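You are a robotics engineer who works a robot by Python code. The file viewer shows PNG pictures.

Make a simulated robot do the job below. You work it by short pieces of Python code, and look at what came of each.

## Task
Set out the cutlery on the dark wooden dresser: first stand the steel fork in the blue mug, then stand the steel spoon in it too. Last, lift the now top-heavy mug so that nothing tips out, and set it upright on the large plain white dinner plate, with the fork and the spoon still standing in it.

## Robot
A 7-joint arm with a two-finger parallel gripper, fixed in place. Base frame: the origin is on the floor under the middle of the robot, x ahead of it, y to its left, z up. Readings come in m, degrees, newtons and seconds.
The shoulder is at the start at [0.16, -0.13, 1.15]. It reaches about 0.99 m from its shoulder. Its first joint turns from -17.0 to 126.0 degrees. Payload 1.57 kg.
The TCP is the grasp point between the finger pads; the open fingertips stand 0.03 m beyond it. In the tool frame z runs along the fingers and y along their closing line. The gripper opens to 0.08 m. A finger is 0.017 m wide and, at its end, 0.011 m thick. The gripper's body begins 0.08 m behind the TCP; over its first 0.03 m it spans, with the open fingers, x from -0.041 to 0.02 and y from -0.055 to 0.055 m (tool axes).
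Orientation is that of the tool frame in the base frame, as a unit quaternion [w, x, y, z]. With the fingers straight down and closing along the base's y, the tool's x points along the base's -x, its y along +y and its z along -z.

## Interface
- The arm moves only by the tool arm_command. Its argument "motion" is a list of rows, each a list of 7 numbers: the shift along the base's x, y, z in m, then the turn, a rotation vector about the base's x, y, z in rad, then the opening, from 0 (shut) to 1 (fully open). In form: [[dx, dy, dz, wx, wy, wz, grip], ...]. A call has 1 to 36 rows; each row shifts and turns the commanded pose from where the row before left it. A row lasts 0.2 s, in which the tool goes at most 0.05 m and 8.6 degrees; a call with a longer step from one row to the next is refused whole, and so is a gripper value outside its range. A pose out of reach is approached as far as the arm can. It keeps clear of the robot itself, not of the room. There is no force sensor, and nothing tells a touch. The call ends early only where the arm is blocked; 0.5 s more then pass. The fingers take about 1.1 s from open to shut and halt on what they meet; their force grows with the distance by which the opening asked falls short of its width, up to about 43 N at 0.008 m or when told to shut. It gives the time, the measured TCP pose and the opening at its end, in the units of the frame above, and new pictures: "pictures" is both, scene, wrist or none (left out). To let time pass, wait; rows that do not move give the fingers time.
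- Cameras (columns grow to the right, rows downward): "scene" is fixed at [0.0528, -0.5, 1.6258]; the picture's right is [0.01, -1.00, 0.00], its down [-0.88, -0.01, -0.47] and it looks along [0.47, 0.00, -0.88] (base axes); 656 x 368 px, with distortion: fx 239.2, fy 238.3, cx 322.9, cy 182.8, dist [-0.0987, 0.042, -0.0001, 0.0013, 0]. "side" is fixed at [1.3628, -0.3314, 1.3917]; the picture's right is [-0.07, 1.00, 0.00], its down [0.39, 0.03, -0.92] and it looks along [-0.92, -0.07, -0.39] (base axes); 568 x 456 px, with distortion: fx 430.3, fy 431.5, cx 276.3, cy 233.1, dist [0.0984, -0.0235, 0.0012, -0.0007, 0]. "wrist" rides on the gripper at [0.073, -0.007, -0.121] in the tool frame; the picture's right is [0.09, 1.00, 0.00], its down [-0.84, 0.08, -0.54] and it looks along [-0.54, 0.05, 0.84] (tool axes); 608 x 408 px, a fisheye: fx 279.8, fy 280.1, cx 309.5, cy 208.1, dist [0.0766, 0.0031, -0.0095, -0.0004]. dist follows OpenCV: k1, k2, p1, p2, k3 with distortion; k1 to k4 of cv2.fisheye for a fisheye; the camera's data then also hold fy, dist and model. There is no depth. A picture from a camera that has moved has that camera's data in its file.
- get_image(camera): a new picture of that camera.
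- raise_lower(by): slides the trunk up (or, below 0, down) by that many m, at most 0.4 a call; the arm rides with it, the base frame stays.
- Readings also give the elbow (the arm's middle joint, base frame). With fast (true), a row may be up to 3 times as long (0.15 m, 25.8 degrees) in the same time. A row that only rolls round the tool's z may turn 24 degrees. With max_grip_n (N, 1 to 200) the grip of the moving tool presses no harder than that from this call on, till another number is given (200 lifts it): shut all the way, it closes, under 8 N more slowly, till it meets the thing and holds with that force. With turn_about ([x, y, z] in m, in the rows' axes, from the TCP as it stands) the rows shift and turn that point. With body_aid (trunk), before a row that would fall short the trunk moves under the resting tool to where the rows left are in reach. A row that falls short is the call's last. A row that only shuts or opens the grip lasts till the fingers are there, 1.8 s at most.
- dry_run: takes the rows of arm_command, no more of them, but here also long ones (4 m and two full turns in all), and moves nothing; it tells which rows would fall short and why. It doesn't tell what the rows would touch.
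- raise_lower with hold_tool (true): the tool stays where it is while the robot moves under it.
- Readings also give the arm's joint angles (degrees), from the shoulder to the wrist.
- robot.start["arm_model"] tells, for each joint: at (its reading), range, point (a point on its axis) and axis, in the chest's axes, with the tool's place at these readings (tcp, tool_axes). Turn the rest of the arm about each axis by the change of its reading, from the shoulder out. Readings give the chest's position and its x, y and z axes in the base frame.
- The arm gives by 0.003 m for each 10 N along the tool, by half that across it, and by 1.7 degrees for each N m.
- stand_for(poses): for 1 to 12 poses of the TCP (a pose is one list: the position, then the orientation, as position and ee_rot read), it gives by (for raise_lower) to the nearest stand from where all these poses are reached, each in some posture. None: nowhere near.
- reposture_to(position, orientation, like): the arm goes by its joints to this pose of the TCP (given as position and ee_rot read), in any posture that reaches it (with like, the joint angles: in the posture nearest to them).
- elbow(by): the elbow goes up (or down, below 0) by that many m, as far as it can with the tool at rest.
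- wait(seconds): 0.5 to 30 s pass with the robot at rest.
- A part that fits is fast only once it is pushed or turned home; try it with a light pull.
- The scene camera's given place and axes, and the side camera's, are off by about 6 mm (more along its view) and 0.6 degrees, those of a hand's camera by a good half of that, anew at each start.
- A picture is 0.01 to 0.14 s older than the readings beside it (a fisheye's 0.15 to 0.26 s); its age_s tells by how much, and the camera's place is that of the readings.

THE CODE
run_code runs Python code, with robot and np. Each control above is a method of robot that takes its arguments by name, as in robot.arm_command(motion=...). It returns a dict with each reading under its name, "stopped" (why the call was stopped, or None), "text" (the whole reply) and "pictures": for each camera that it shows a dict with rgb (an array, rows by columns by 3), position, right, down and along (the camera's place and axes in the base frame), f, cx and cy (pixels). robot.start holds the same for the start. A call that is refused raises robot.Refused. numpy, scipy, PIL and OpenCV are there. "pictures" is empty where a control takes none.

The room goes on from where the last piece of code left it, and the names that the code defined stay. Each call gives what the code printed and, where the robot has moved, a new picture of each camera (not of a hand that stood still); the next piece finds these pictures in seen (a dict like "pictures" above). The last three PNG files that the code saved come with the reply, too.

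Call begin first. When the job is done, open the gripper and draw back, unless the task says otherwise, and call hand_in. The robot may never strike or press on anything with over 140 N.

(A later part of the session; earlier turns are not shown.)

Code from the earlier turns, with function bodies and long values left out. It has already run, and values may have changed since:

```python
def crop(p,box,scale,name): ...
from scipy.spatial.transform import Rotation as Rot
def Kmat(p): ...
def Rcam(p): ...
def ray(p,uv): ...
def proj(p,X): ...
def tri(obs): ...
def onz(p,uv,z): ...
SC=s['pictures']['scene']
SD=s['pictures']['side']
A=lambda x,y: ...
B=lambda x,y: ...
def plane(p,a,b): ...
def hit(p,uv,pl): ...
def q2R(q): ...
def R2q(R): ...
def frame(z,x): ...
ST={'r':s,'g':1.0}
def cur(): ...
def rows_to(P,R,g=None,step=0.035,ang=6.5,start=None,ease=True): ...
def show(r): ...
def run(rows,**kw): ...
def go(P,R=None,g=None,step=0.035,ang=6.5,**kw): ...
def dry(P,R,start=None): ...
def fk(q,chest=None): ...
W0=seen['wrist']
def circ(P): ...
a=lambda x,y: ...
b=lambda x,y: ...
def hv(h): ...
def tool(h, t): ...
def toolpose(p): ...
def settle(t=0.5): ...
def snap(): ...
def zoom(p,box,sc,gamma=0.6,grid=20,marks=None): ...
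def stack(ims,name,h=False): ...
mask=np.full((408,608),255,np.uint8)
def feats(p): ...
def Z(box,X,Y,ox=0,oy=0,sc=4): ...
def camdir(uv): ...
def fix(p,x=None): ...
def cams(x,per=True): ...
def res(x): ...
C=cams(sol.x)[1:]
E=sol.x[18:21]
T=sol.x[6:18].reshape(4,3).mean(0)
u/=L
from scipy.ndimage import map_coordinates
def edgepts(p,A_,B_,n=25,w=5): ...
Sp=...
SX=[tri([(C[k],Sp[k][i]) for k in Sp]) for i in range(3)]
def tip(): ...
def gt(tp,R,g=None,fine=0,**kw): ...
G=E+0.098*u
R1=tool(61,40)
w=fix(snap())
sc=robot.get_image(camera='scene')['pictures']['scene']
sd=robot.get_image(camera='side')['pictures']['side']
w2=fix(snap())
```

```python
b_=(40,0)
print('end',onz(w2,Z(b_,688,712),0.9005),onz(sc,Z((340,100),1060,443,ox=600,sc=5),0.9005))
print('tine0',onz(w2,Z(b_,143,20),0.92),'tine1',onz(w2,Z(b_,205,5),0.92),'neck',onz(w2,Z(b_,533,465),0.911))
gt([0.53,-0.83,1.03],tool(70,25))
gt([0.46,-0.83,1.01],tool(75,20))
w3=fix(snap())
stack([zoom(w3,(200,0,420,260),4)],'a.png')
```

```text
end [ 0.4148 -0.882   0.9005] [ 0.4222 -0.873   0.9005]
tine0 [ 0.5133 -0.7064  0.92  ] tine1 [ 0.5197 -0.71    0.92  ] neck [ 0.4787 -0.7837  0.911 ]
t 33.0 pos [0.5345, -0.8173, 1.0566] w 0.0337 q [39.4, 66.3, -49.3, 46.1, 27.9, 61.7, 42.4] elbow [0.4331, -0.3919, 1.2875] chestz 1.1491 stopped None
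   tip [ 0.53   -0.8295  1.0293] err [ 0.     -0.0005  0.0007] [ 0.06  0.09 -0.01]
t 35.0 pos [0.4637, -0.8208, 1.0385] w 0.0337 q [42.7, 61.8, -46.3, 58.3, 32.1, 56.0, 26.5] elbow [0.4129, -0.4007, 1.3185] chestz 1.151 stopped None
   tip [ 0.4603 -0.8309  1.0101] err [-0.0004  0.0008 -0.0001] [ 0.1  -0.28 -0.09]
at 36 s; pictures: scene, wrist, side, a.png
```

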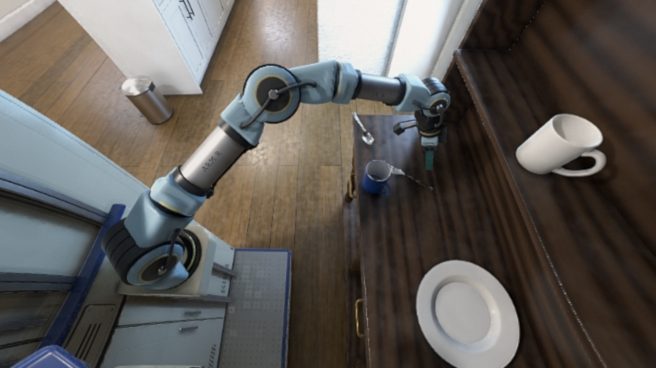

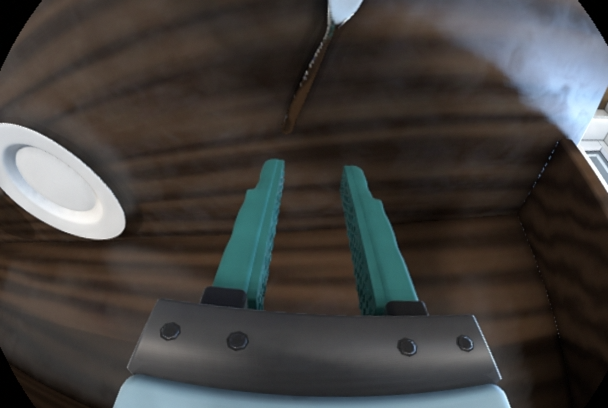

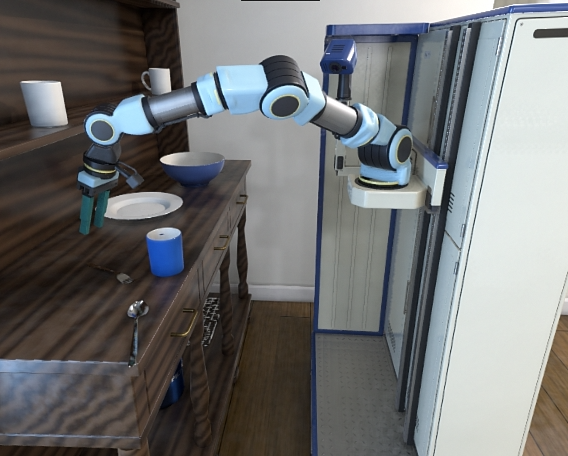

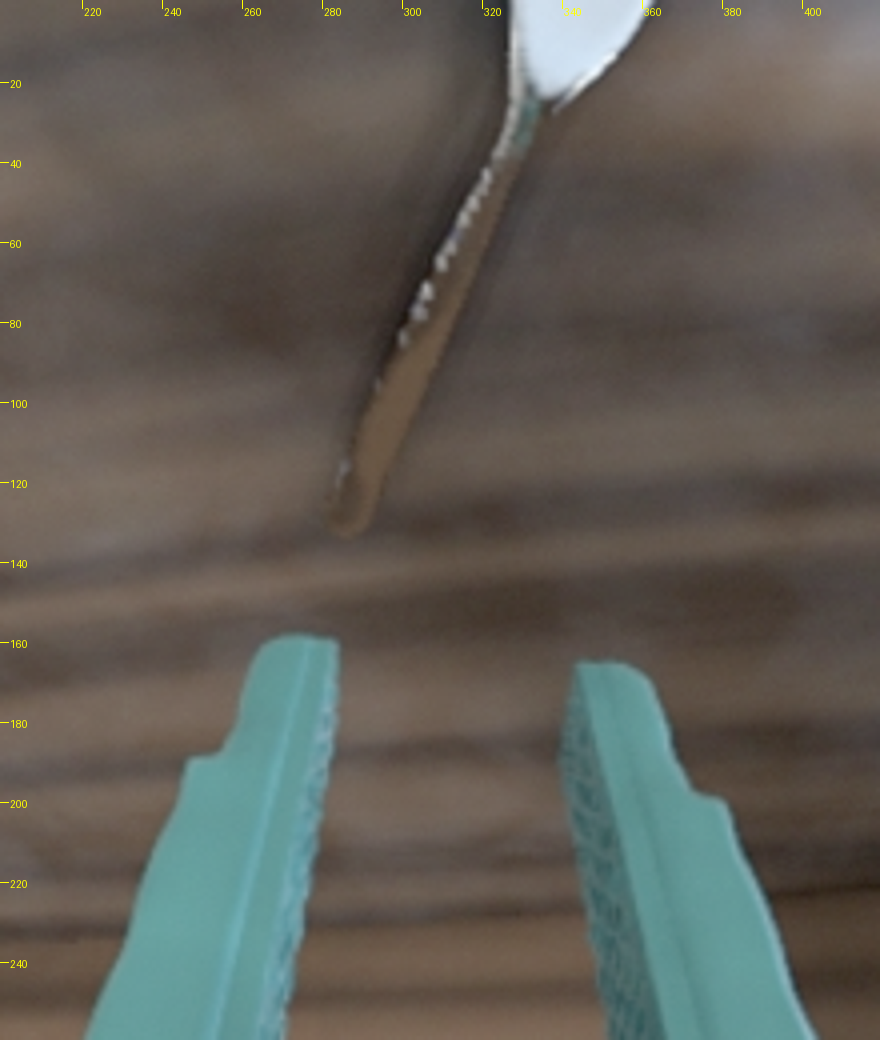

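```python
e3=Z((200,0),346,535);n3=Z((200,0),512,150)
print(tri([(w2,Z(b_,688,712)),(w3,e3)]),tri([(w2,Z(b_,533,465)),(w3,n3)]))
E=onz(w3,e3,0.9005);N=onz(w3,n3,0.9115);u=N-E;u[2]=0;print(E,N,np.linalg.norm(u));u/=np.linalg.norm(u);h=np.degrees(np.arctan2(u[1],u[0]));print(h)
G=E+0.055*u;G[2]=0.9025
R1=tool(h,10)
dry(G-0.03*R1[:,2],R1)
gt(G+[0,0,0.03],R1,g=0.42,fine=1)
w=fix(snap())
stack([zoom(w,(200,0,420,260),4,marks=proj(w,[G,E,N]))],'a.png')
```

```text
(array([ 0.4217, -0.8753,  0.904 ]), [0.0004, 0.0004]) (array([ 0.4756, -0.7851,  0.9088]), [0.0004, 0.0004])
[ 0.4206 -0.8774  0.9005] [ 0.4755 -0.7838  0.9115] 0.1085839673604595
59.61680036884339
every row is in reach
t 37.6 pos [0.4504, -0.8246, 0.9627] w 0.0337 q [50.3, 71.4, -43.6, 45.6, 35.9, 67.0, 41.8] elbow [0.3903, -0.4488, 1.2548] chestz 1.151 stopped None
t 38.5 pos [0.4513, -0.8255, 0.9628] w 0.0337 q [50.4, 71.6, -43.6, 45.2, 35.9, 67.1, 41.8] elbow [0.3909, -0.4486, 1.2539] chestz 1.151 stopped None
   tip [ 0.4488 -0.83    0.9334] err [-0.0003  0.     -0.001 ] [-0.07  0.05  0.06]
at 39 s; pictures: scene, wrist, side, a.png
```

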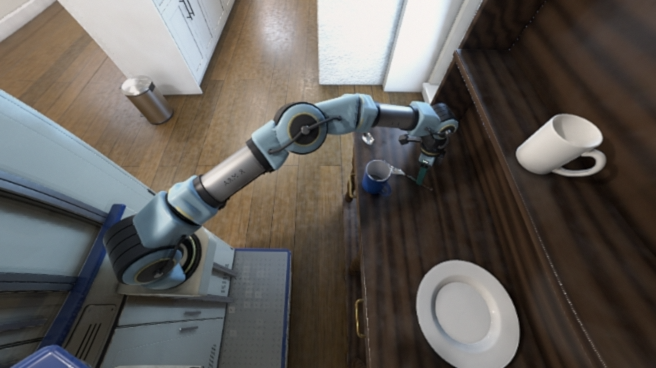

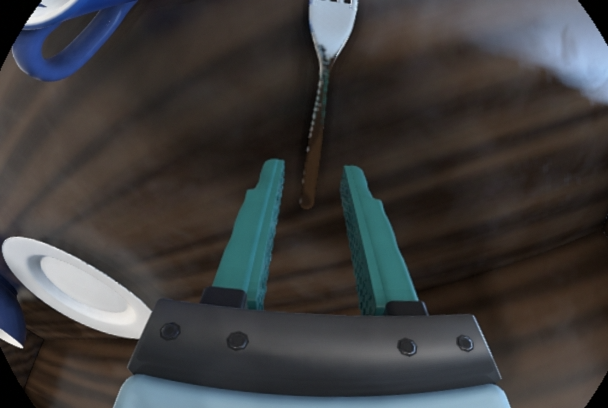

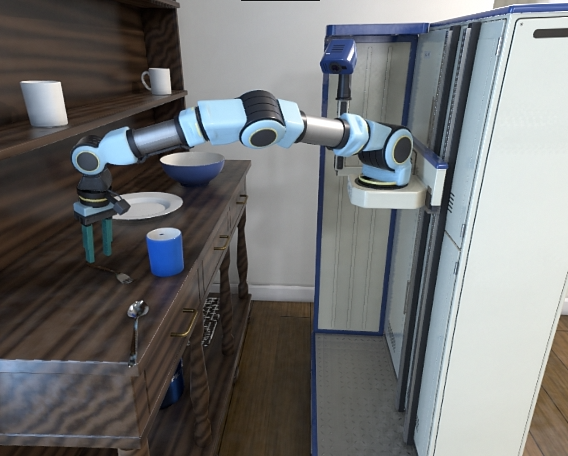

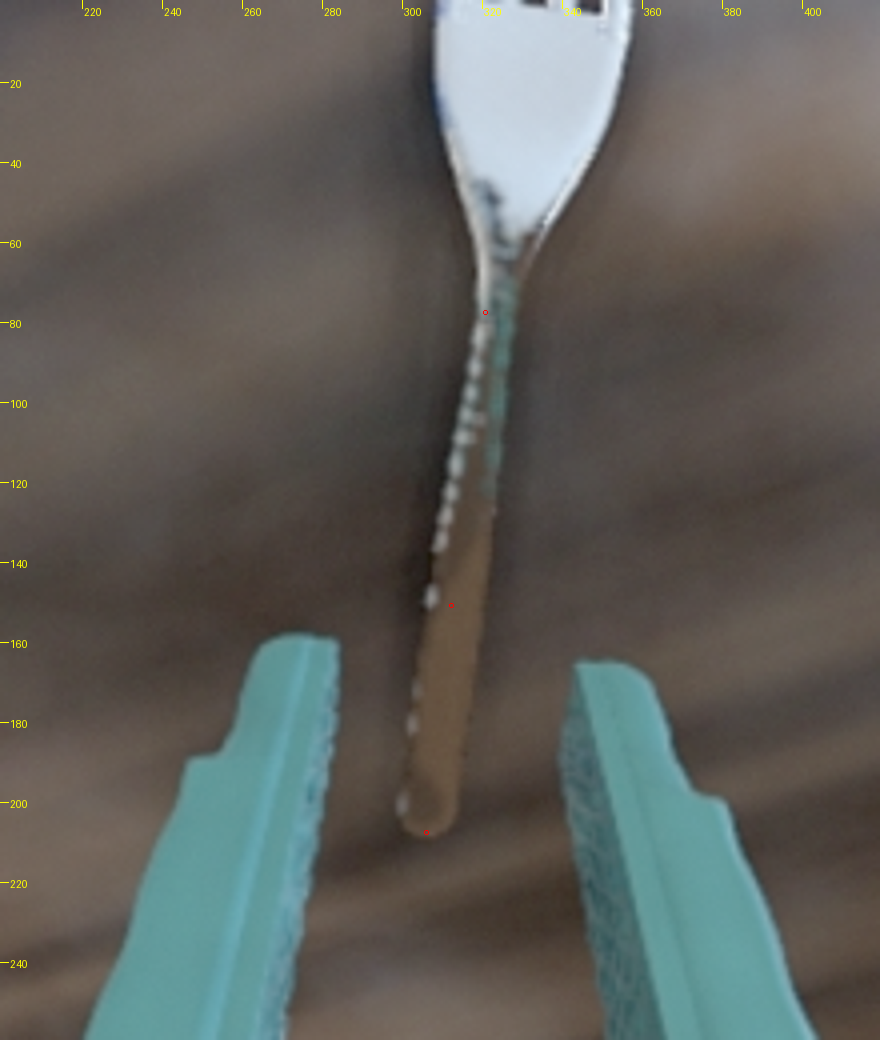

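```python
E=onz(w,Z((200,0),427,834),0.901);N=onz(w,Z((200,0),497,300),0.9115);u=N-E;u[2]=0;u/=np.linalg.norm(u);h=np.degrees(np.arctan2(u[1],u[0]));print(E,N,h)
G=E+0.055*u;G[2]=0.908
R1=tool(h,10)
gt(G,R1,g=0.36,step=0.008,fine=1)
def nudge(d,n=2,g=None,**kw):
    g=ST['g'] if g is None else g
    r=robot.arm_command(motion=[[*map(float,np.array(d)/n),0,0,0,g]]*n,**kw);ST['g']=g
    if r['stopped']: print(r['stopped'])
    settle();return tip()
for i in range(5):
    print(nudge([0,0,-0.001]),ST['r']['ee_rot'])
w=fix(snap())
stack([zoom(w,(240,100,400,260),5)],'a.png')
```

```text
[ 0.4208 -0.8774  0.901 ] [ 0.4777 -0.7828  0.9115] 58.979881116120644
t 40.9 pos [0.4527, -0.8252, 0.9365] w 0.0287 q [50.1, 73.3, -43.1, 45.9, 36.2, 64.5, 42.5] elbow [0.3919, -0.446, 1.2413] chestz 1.151 stopped None
t 41.9 pos [0.4512, -0.8274, 0.9384] w 0.0287 q [50.7, 73.6, -43.0, 44.6, 36.1, 65.8, 42.7] elbow [0.39, -0.4512, 1.2389] chestz 1.151 stopped None
   tip [ 0.4473 -0.8306  0.9083] err [ 0.0018  0.0005 -0.0004] [-0.24 -0.03 -0.05]
[ 0.4491 -0.8302  0.9061] [0.041, 0.867, 0.491, -0.075]
[ 0.4482 -0.8308  0.9064] [0.041, 0.867, 0.491, -0.075]
[ 0.4495 -0.8316  0.9053] [0.041, 0.867, 0.491, -0.075]
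[ 0.4486 -0.8314  0.9047] [0.041, 0.867, 0.491, -0.075]
[ 0.4496 -0.8322  0.9036] [0.041, 0.867, 0.491, -0.075]
at 48 s; pictures: scene, wrist, side, a.png
```

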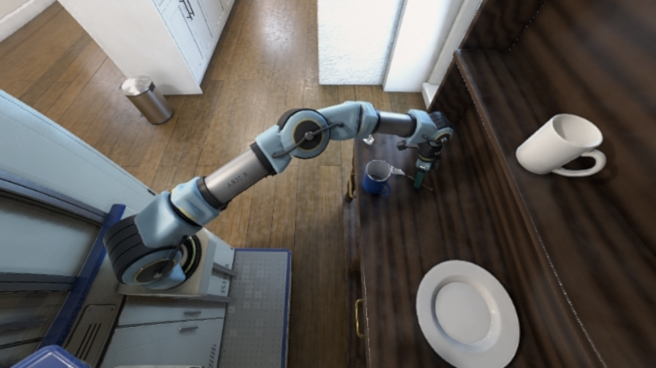

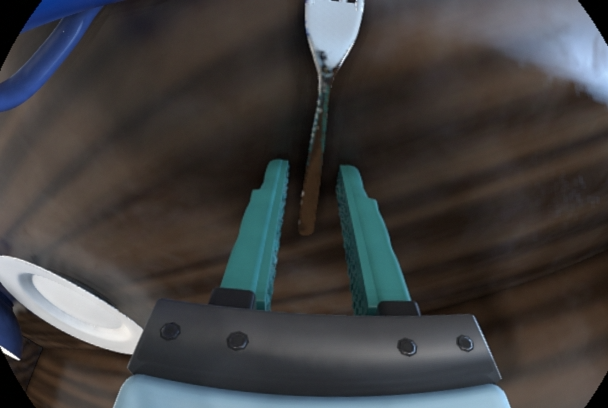

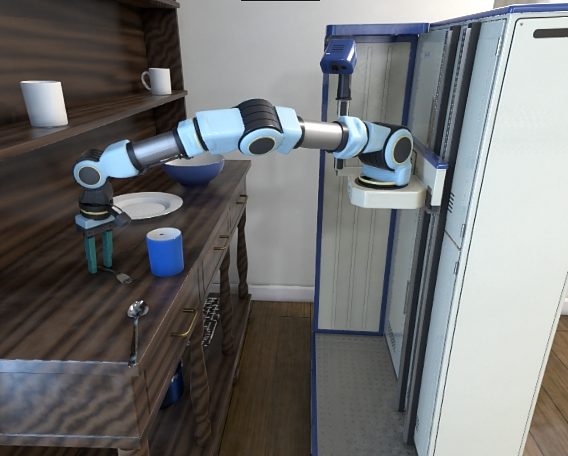

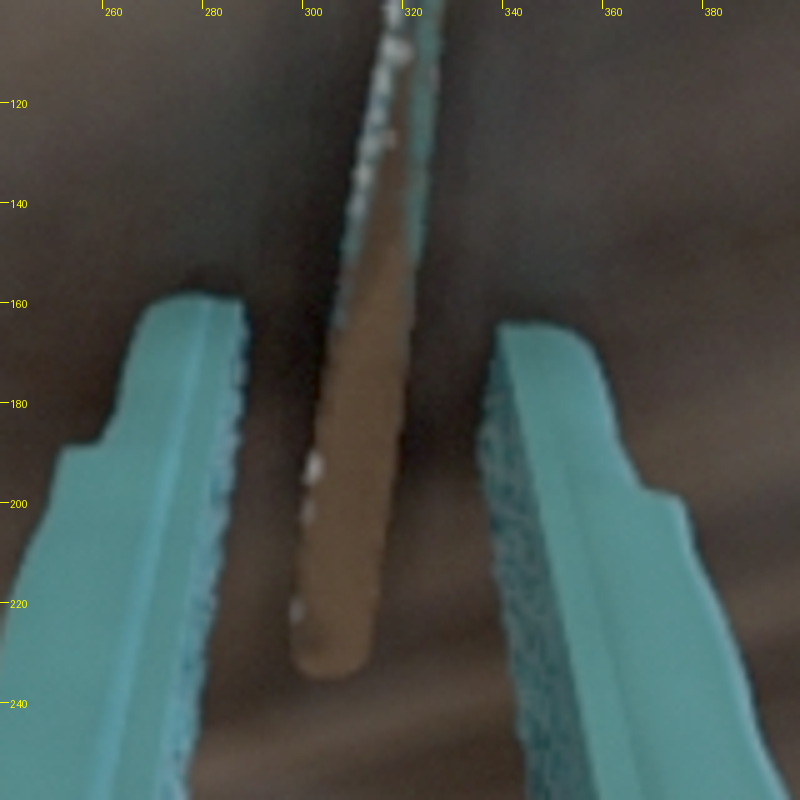

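```python
for i in range(2):
    print(nudge([0,0,-0.001]))
def grip(g,n=None,rows=1):
    kw={} if n is None else {'max_grip_n':n}
    g0=ST['g']
    r=robot.arm_command(motion=[[0,0,0,0,0,0,float(x)] for x in np.linspace(g0,g,rows+1)[1:]],**kw);ST['g']=g;settle(0.8);print('width',ST['r']['width'],'tip',tip(),r['stopped'])
grip(0.0,20,rows=5)
w=fix(snap())
stack([zoom(w,(240,0,400,260),4)],'a.png')
```

```text
[ 0.4494 -0.8316  0.9032]
[ 0.448  -0.8313  0.9015]
width 0.0091 tip [ 0.448  -0.8309  0.902 ] None
at 55 s; pictures: scene, wrist, side, a.png
```

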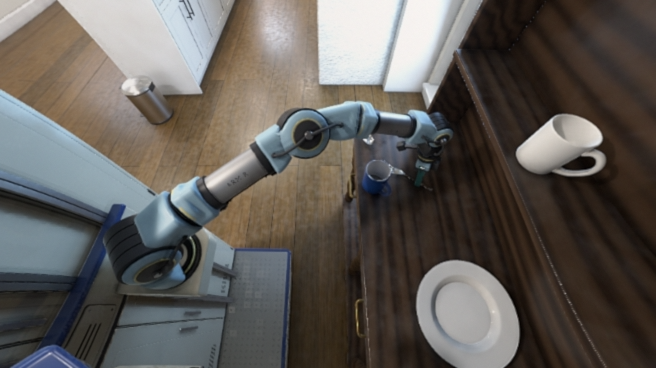

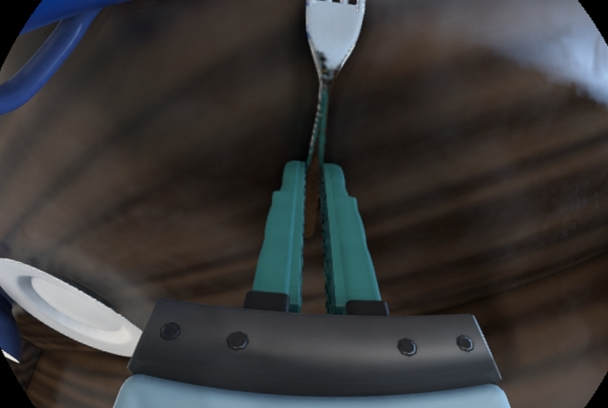

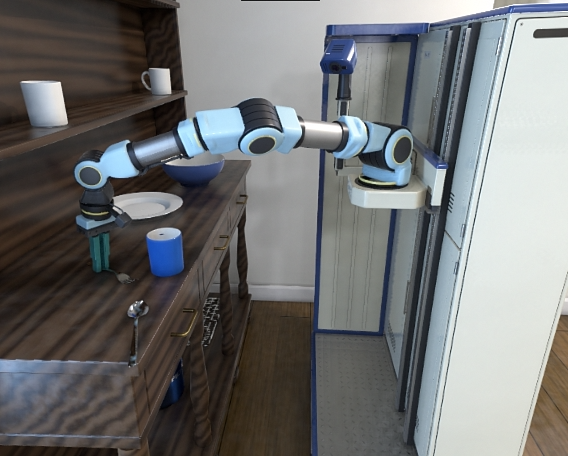

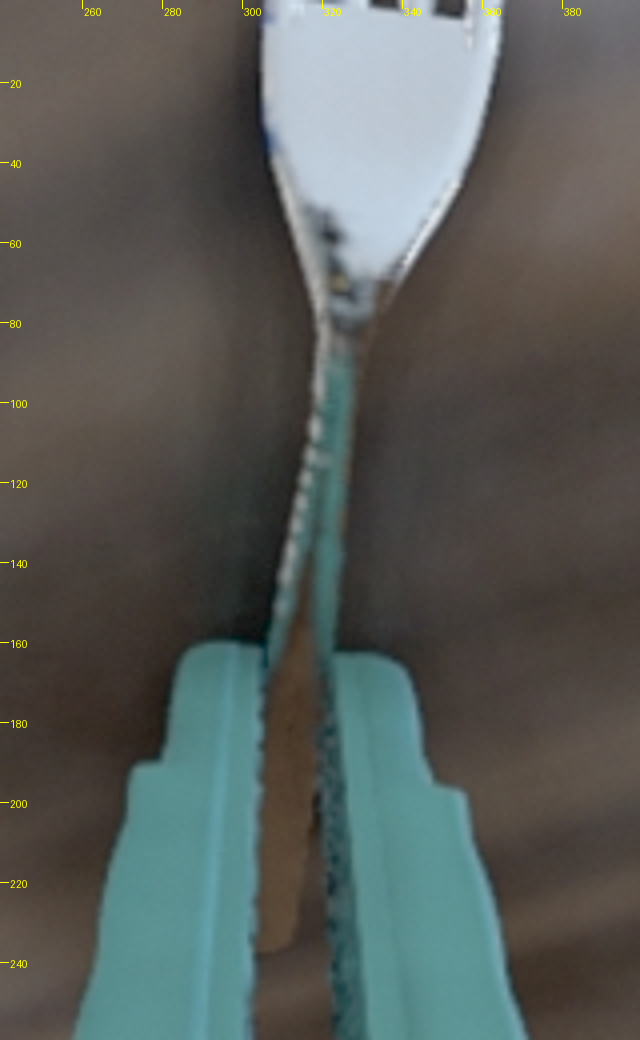

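```python
wg=w;Pg,Rg=cur()
# fork points in the tool frame
Tt=E+0.1995*u;Tt[2]=0.920
FK={k:Rg.T@(v-Pg) for k,v in dict(E=E,N=N,T=Tt,B=np.r_[(E+0.165*u)[:2],0.902]).items()};print(FK)
print(nudge([0,0,0.03],n=6))
w=fix(snap());print(ST['r']['width'])
stack([zoom(wg,(240,0,400,260),3),zoom(w,(240,0,400,260),3)],'a.png',True)
sd=robot.get_image(camera='side')['pictures']['side']
zoom(sd,(60,200,200,310),6).save('b.png')
```

```text
{'E': array([-0.053 ,  0.0005,  0.0399]), 'N': array([0.0542, 0.0009, 0.0113]), 'T': array([ 0.1406,  0.0011, -0.0119]), 'B': array([0.1096, 0.001 , 0.0116])}
[ 0.4491 -0.8317  0.9311]
0.0091
at 57 s; pictures: scene, wrist, side, a.png, b.png
```

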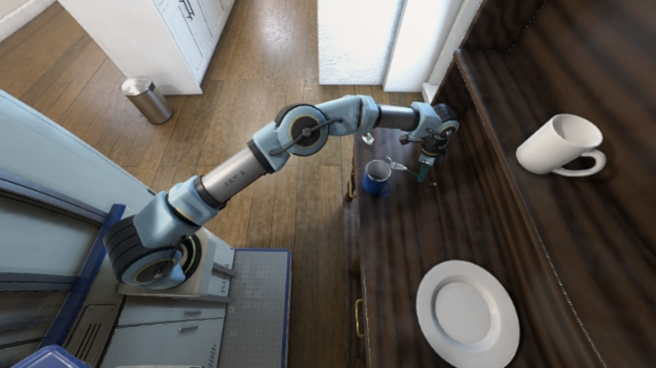

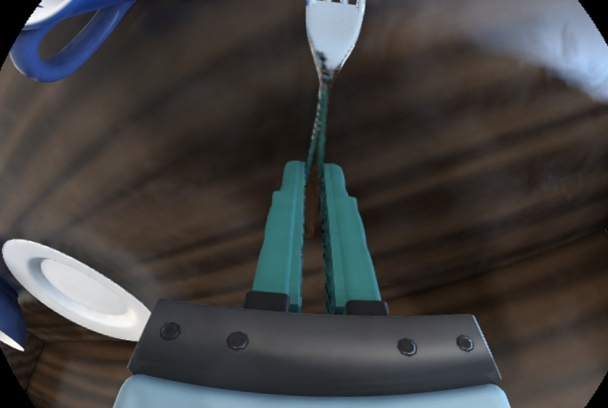

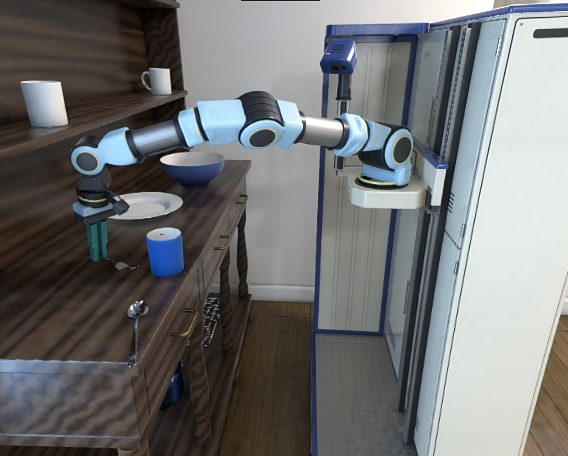

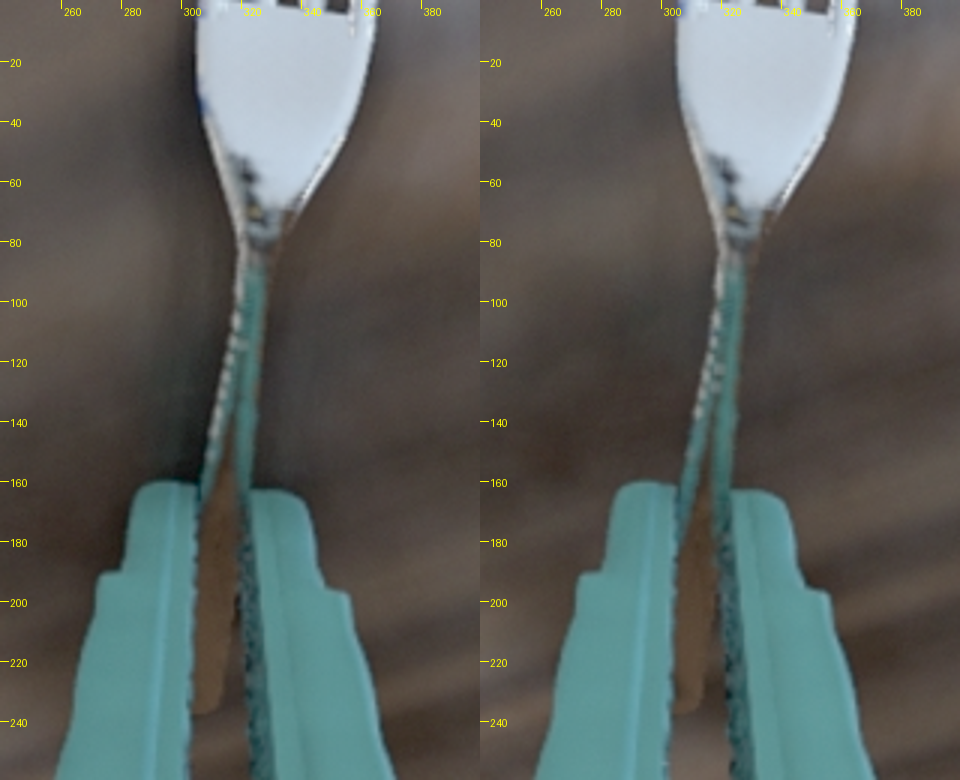

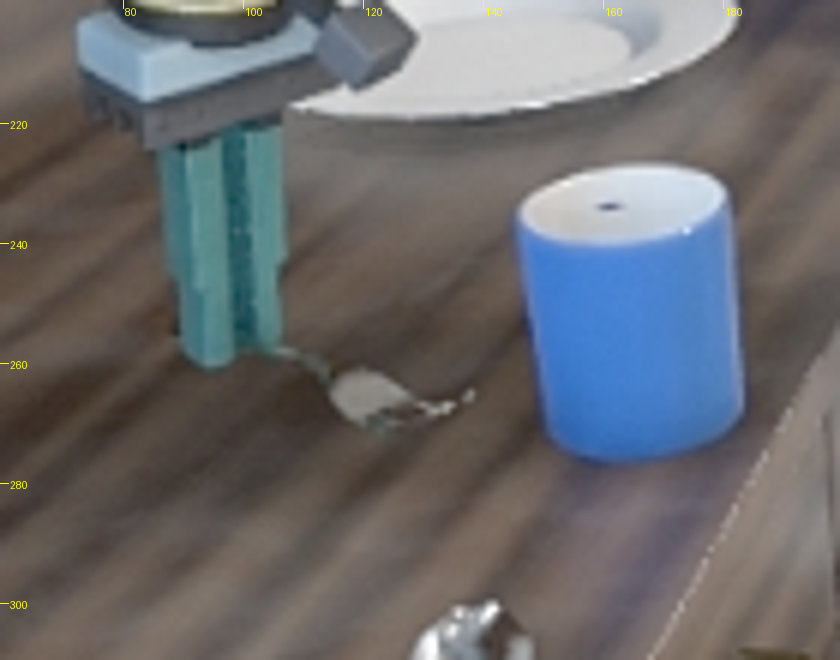

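```python
def circ3(c,r,z,a0=0,a1=360,n=48):
    a=np.radians(np.linspace(a0,a1,n));return np.c_[c[0]+r*np.cos(a),c[1]+r*np.sin(a),np.full(n,z)]
def ringpts(p,X,w=5,key=None):
    uv=proj(p,X);t=np.gradient(uv,axis=0);t/=np.linalg.norm(t,axis=1)[:,None];nr=np.c_[-t[:,1],t[:,0]]
    im=p['rgb'].astype(float);im=im[...,0] if key is None else key(im);ss=np.arange(-w,w+.01,0.25);out=[]
    for u_,n_ in zip(uv,nr):
        if not(8<u_[0]<im.shape[1]-8 and 6<u_[1]<im.shape[0]-8): continue
        if p['model']=='fisheye' and mask[int(u_[1]),int(u_[0])]==0: continue
        pr=map_coordinates(im,[u_[1]+ss*n_[1],u_[0]+ss*n_[0]],order=1)
        g=abs(pr[4:]-pr[:-4]);k=np.argmax(g);lo,hi=max(0,k-3),k+4
        out.append(u_+n_*np.average(ss[2:-2][lo:hi],weights=g[lo:hi]**2))
    return out
W0f=fix(W0)
for z in (0.99,0.995,1.0):
    print(z,[ (lambda c:(c[0],round(c[1],4),round(c[2],4)))(circ([onz(p,u_,z) for u_ in ringpts(p,circ3((0.438,-0.669),0.038,0.995),6)])) for p in (C[0],C[1],W0f)])
print('mark',tri([(C[0],(279.5,57.5)),(C[1],(166,31)),(W0f,b(143,222))]))
stack([zoom(C[0],(220,0,400,130),4,marks=proj(C[0],np.r_[circ3((0.438,-0.669),0.0395,0.996),circ3((0.438,-0.669),0.035,0.904)])),zoom(C[1],(120,0,300,130),4,marks=proj(C[1],np.r_[circ3((0.438,-0.669),0.0395,0.996),circ3((0.438,-0.669),0.035,0.904)])),zoom(W0f,(140,60,320,190),4,marks=proj(W0f,np.r_[circ3((0.438,-0.669),0.0395,0.996),circ3((0.438,-0.669),0.035,0.904)]))],'a.png')
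```

```text
0.99 [(array([ 0.4418, -0.6703]), np.float64(0.0392), np.float64(0.0004)), (array([ 0.4398, -0.6713]), np.float64(0.0382), np.float64(0.0011)), (array([ 0.4413, -0.6726]), np.float64(0.0385), np.float64(0.0008))]
0.995 [(array([ 0.4414, -0.6702]), np.float64(0.0383), np.float64(0.0004)), (array([ 0.4415, -0.6705]), np.float64(0.0373), np.float64(0.0011)), (array([ 0.4419, -0.67  ]), np.float64(0.0377), np.float64(0.0008))]
1.0 [(array([ 0.4409, -0.6701]), np.float64(0.0373), np.float64(0.0004)), (array([ 0.4431, -0.6697]), np.float64(0.0363), np.float64(0.0011)), (array([ 0.4426, -0.6675]), np.float64(0.037), np.float64(0.0008))]
mark (array([ 0.4103, -0.6877,  0.9766]), [0.0004, 0.0005, 0.0004])
at 57 s; pictures: a.png
```

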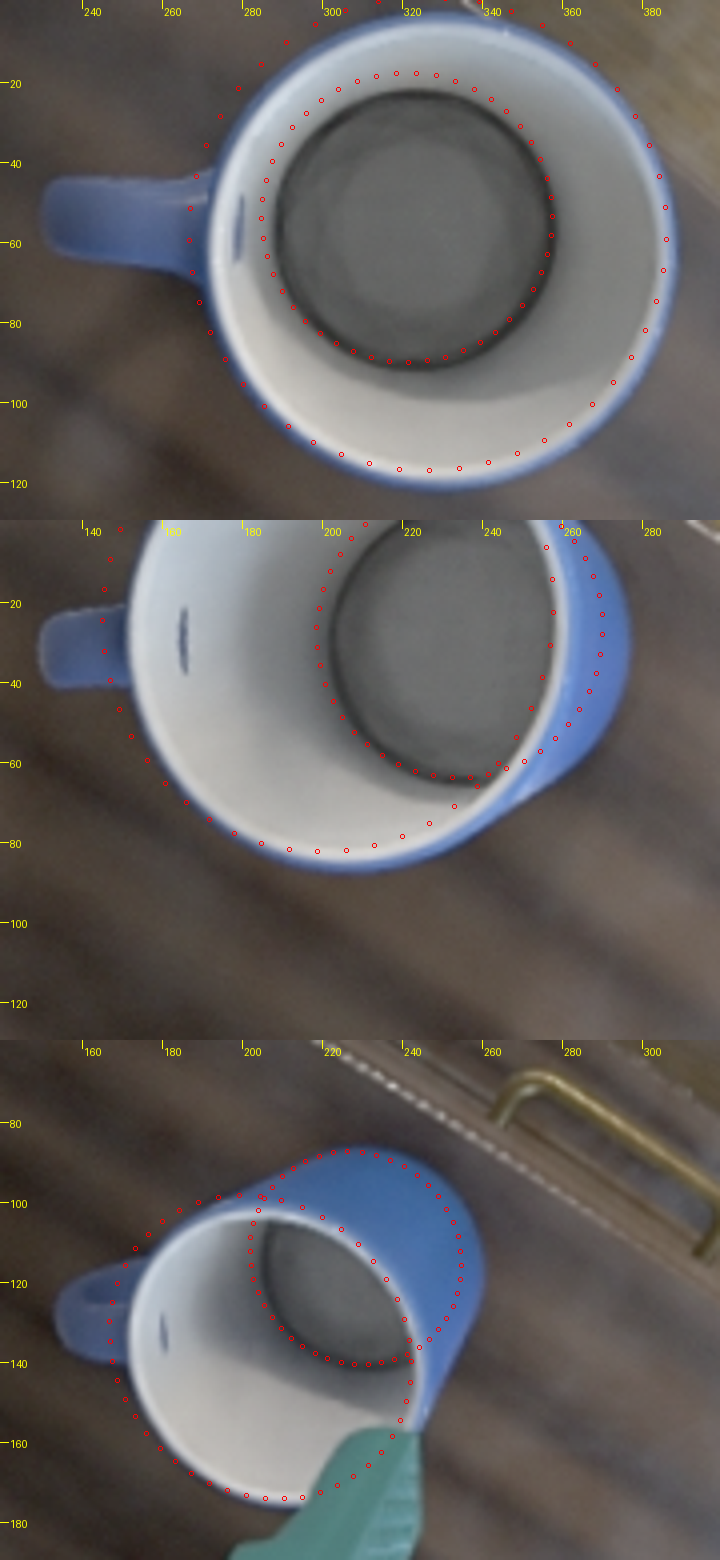

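```python
MC=np.array([0.4415,-0.670,0]);ZR=0.995;ZF=0.905
def pose_for(ptool,target,R): return np.array(target)-R@ptool
H=50
Ra=tool(57,25);Pa=np.array([0.45,-0.78,1.08])-0.03*Ra[:,2]
Rb=tool(H,88);Pb=pose_for(FK['T'],MC+0.005*hv(H)+[0,0,1.03],Rb)
Rc=tool(H,74);Pc=pose_for(FK['T'],MC+0.026*hv(H)+[0,0,0.908],Rc)
print(Pb,Pc)
def dryp(poses):
    rows=[];st=cur()
    for P,R in poses: rows+=rows_to(P,R,step=0.05,ang=8.5,start=st,ease=False);st=(np.array(P),R)
    print(len(rows),robot.dry_run(motion=rows)['text'])
dryp([(Pa,Ra),(Pb,Rb),(Pc,Rc)])
go(Pa,Ra,step=0.015,ang=3);settle()
go(Pb,Rb,step=0.015,ang=4);settle()
w=fix(snap());print(ST['r']['width'])
sd=robot.get_image(camera='side')['pictures']['side'];sc=robot.get_image(camera='scene')['pictures']['scene']
def world(D): 
    P,R=cur();return np.array([P+R@v for v in D.values()])
print(world(FK))
stack([zoom(sd,(100,110,260,290),4,marks=proj(sd,np.r_[world(FK),circ3(MC,0.0395,ZR,n=16)])),zoom(sc,(330,100,440,210),6,marks=proj(sc,np.r_[world(FK),circ3(MC,0.0395,ZR,n=16)]))],'a.png',True)
```

```text
[ 0.433  -0.6783  1.1701] [ 0.4251 -0.6878  1.0399]
15 every row is in reach
t 60.3 pos [0.4574, -0.7675, 1.1075] w 0.0091 q [31.1, 56.2, -57.0, 67.5, 27.3, 59.6, 46.1] elbow [0.4407, -0.3373, 1.3596] chestz 1.1507 stopped None
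   err [-0.0005 -0.0019 -0.0003] [ 0.05  0.02 -0.18]
t 65.3 pos [0.4317, -0.6797, 1.1707] w 0.0091 q [-2.8, 90.7, -94.6, 97.1, 9.6, 36.6, 79.8] elbow [0.5622, -0.1504, 1.1532] chestz 1.1507 stopped None
   err [ 0.0013  0.0014 -0.0006] [ 0.22 -0.02  0.32]
0.0091
[[ 0.405  -0.7115  1.2223]
 [ 0.4265 -0.6875  1.1162]
 [ 0.4438 -0.6682  1.0305]
 [ 0.4277 -0.6866  1.0608]]
at 66 s; pictures: scene, wrist, side, a.png
```

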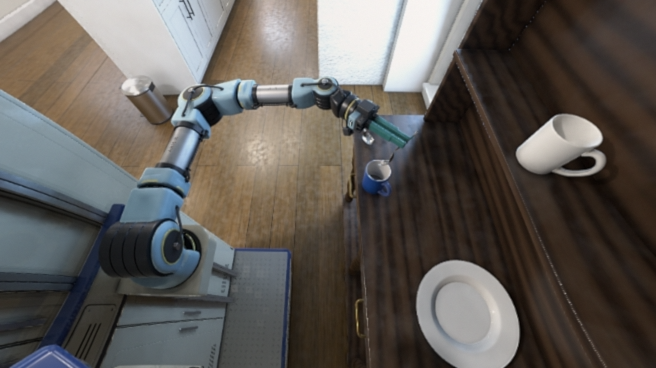

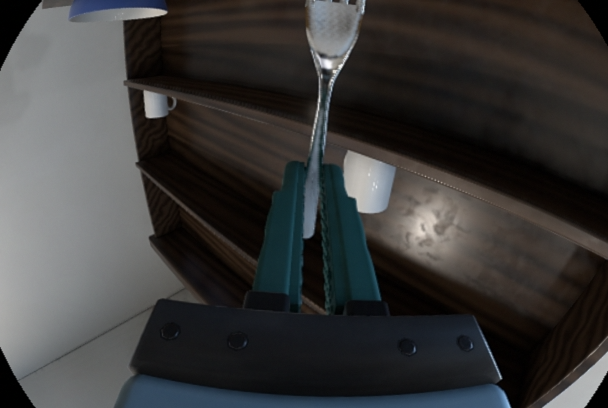

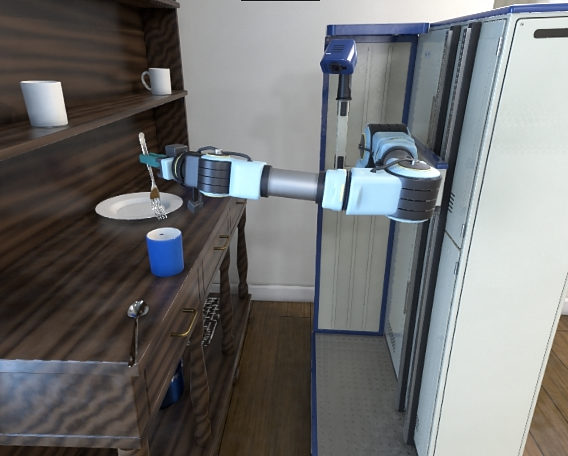

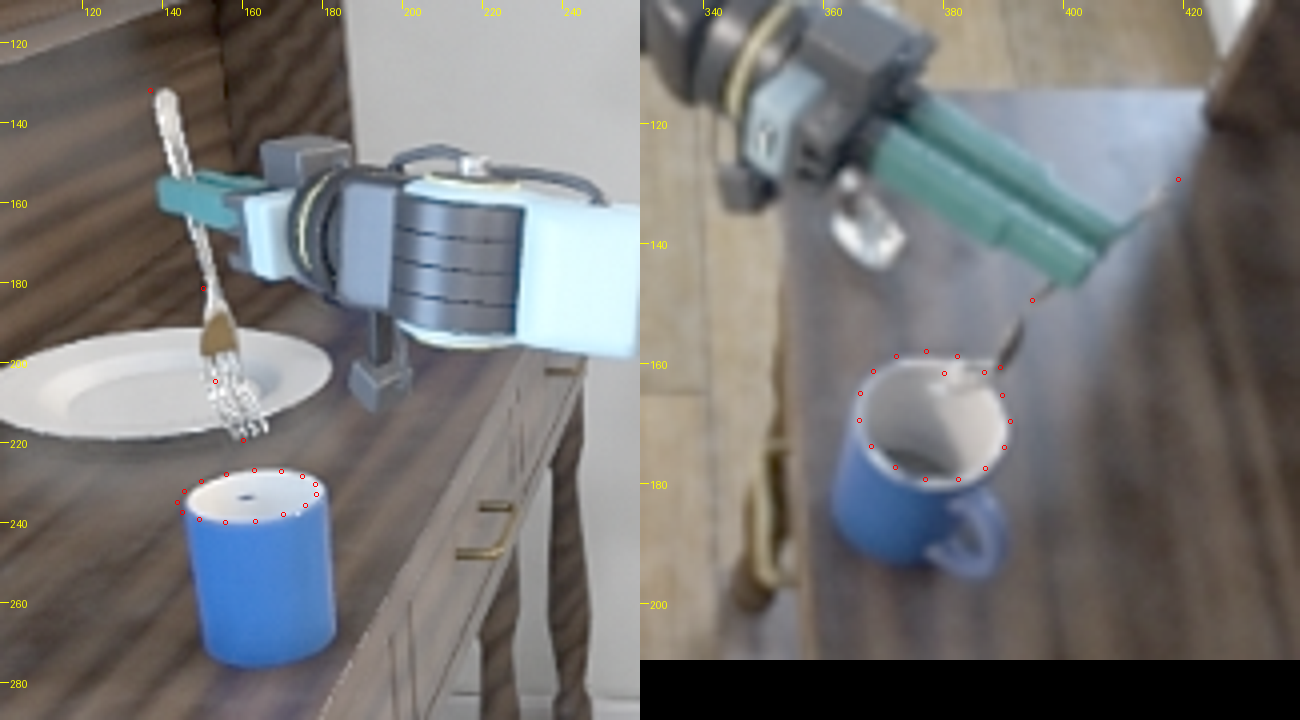

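```python
def look(name='a.png',D=None,box1=(100,150,240,290),box2=(345,130,425,205)):
    global sd,sc
    sd=robot.get_image(camera='side')['pictures']['side'];sc=robot.get_image(camera='scene')['pictures']['scene']
    m1=m2=None
    if D is not None: m1=proj(sd,world(D))+[2.5,0];m2=proj(sc,world(D))+[0,1.2]
    stack([zoom(sd,box1,5,marks=m1,gamma=0.75),zoom(sc,box2,8,marks=m2,gamma=0.75)],name,True)
Rm=tool(H,82);go(pose_for(FK['T'],MC+0.012*hv(H)+[0,0,0.965],Rm),Rm,step=0.008,ang=2);settle()
Rc=tool(H,75);go(pose_for(FK['T'],MC+0.024*hv(H)+[0,0,0.916],Rc),Rc,step=0.006,ang=2);settle()
print(world(FK));look(D=FK)
w=fix(snap());stack([zoom(wg,(240,0,400,260),3),zoom(w,(240,0,400,260),3)],'b.png',True)
```

```text
t 68.8 pos [0.4282, -0.6838, 1.1014] w 0.0091 q [-2.2, 91.1, -88.4, 97.4, 13.0, 35.2, 81.0] elbow [0.5639, -0.1526, 1.1413] chestz 1.1507 stopped None
   err [-0.     -0.0003  0.0012] [ 0.02 -0.29 -0.09]
t 71.8 pos [0.4243, -0.6868, 1.0492] w 0.0091 q [-0.9, 89.3, -82.9, 97.1, 16.0, 33.8, 80.9] elbow [0.5624, -0.1599, 1.1495] chestz 1.1507 stopped None
   err [ 0.001  -0.0008 -0.0005] [ 0.41 -0.09 -0.11]
[[ 0.3913 -0.7269  1.0904]
 [ 0.4269 -0.6852  0.994 ]
 [ 0.4556 -0.6515  0.9163]
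 [ 0.4359 -0.6748  0.9404]]
at 73 s; pictures: scene, wrist, side, a.png, b.png
```

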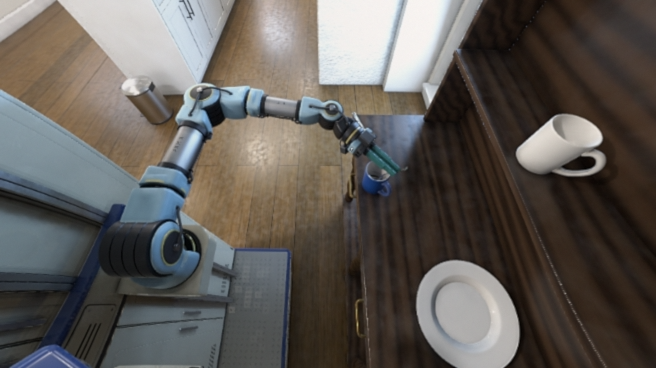

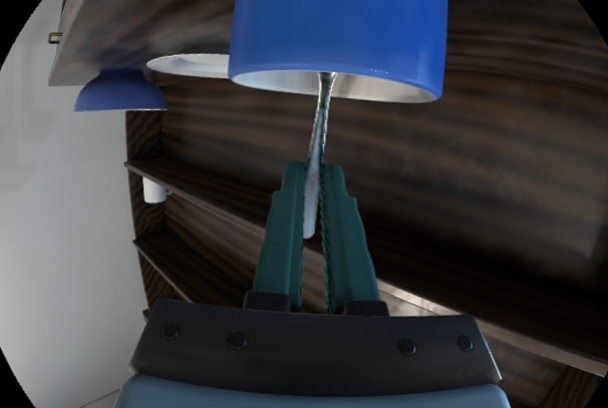

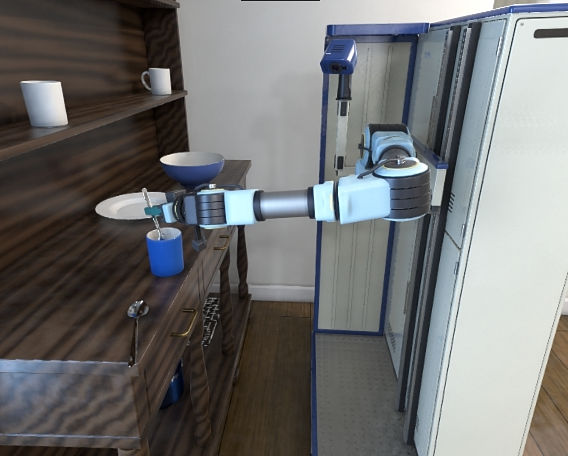

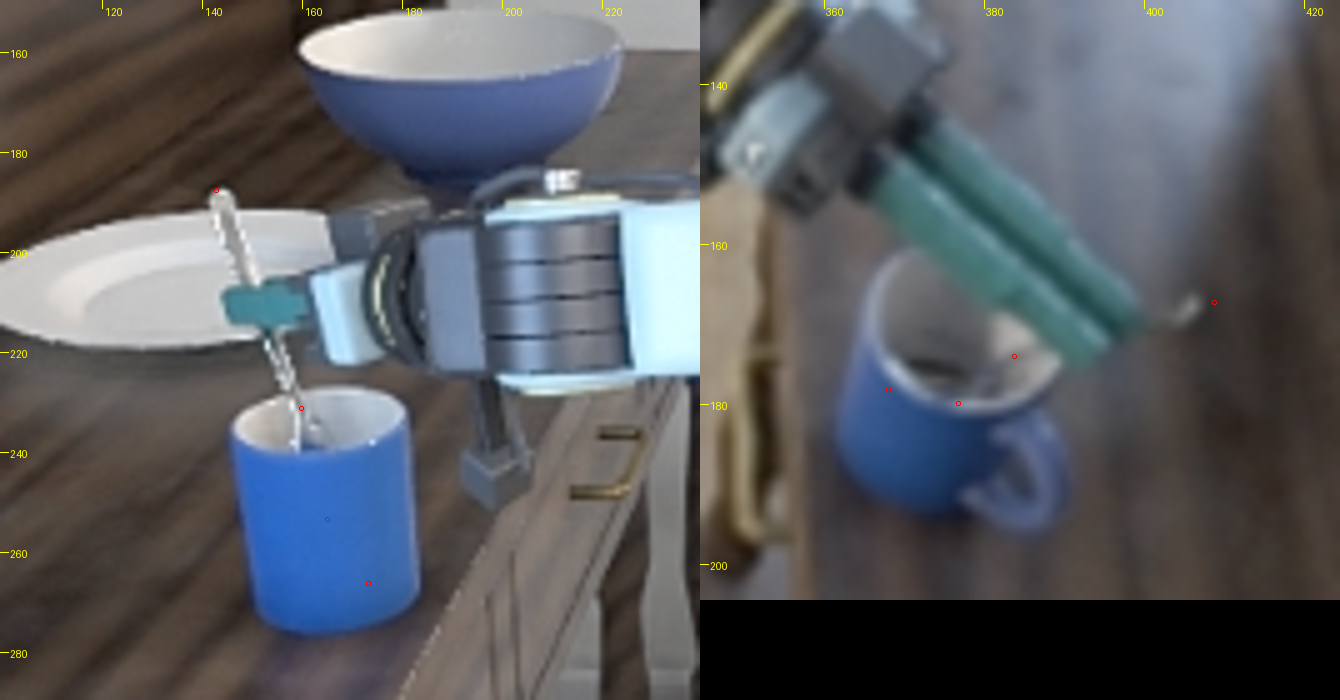

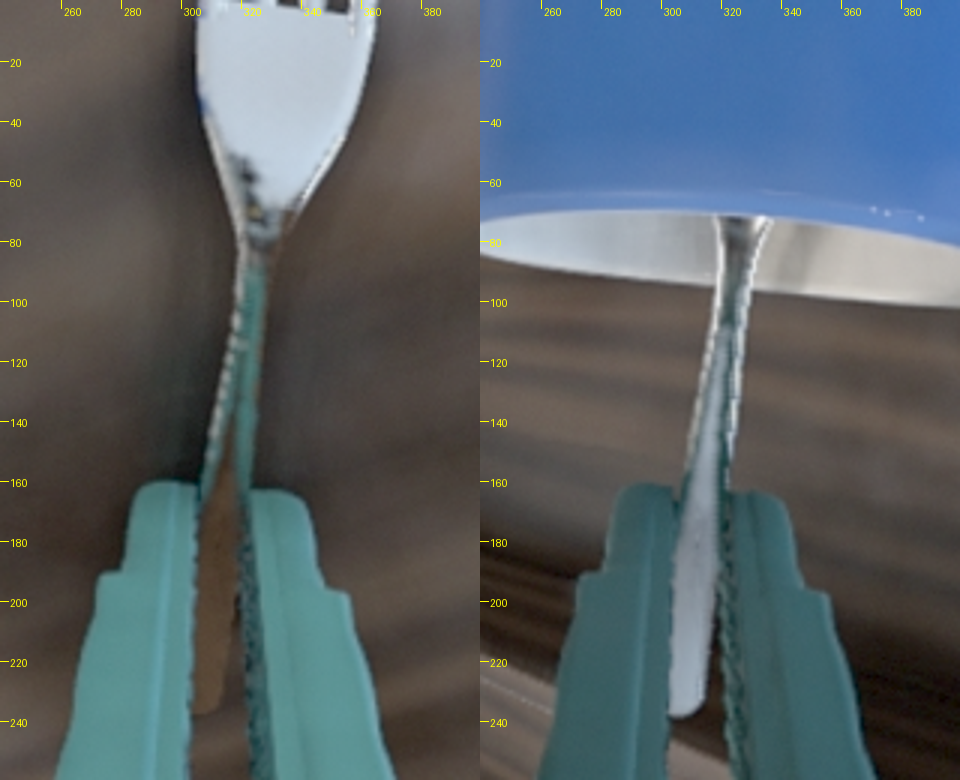

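```python
Rc=tool(H,72);go(pose_for(FK['T'],MC+0.026*hv(H)+[0,0,0.9075],Rc),Rc,step=0.003,ang=1);settle()
print(world(FK))
w1=fix(snap())
ST['g']=0.10
grip(0.30,rows=4)
w=fix(snap());stack([zoom(w1,(220,0,460,260),2.5),zoom(w,(220,0,460,260),2.5)],'b.png',True)
look()
```

```text
t 74.7 pos [0.4249, -0.6909, 1.0365] w 0.0091 q [0.6, 86.9, -80.7, 96.3, 16.7, 33.8, 79.3] elbow [0.5608, -0.1724, 1.1665] chestz 1.1507 stopped None
   err [-0.0028 -0.0004  0.0011] [-0.46 -0.09  0.04]
[[ 0.39   -0.7334  1.0743]
 [ 0.429  -0.6867  0.9816]
 [ 0.4604 -0.6489  0.9068]
 [ 0.4398 -0.6735  0.9289]]
width 0.0242 tip [ 0.4067 -0.7141  1.0284] None
at 78 s; pictures: scene, wrist, side, b.png, a.png
```

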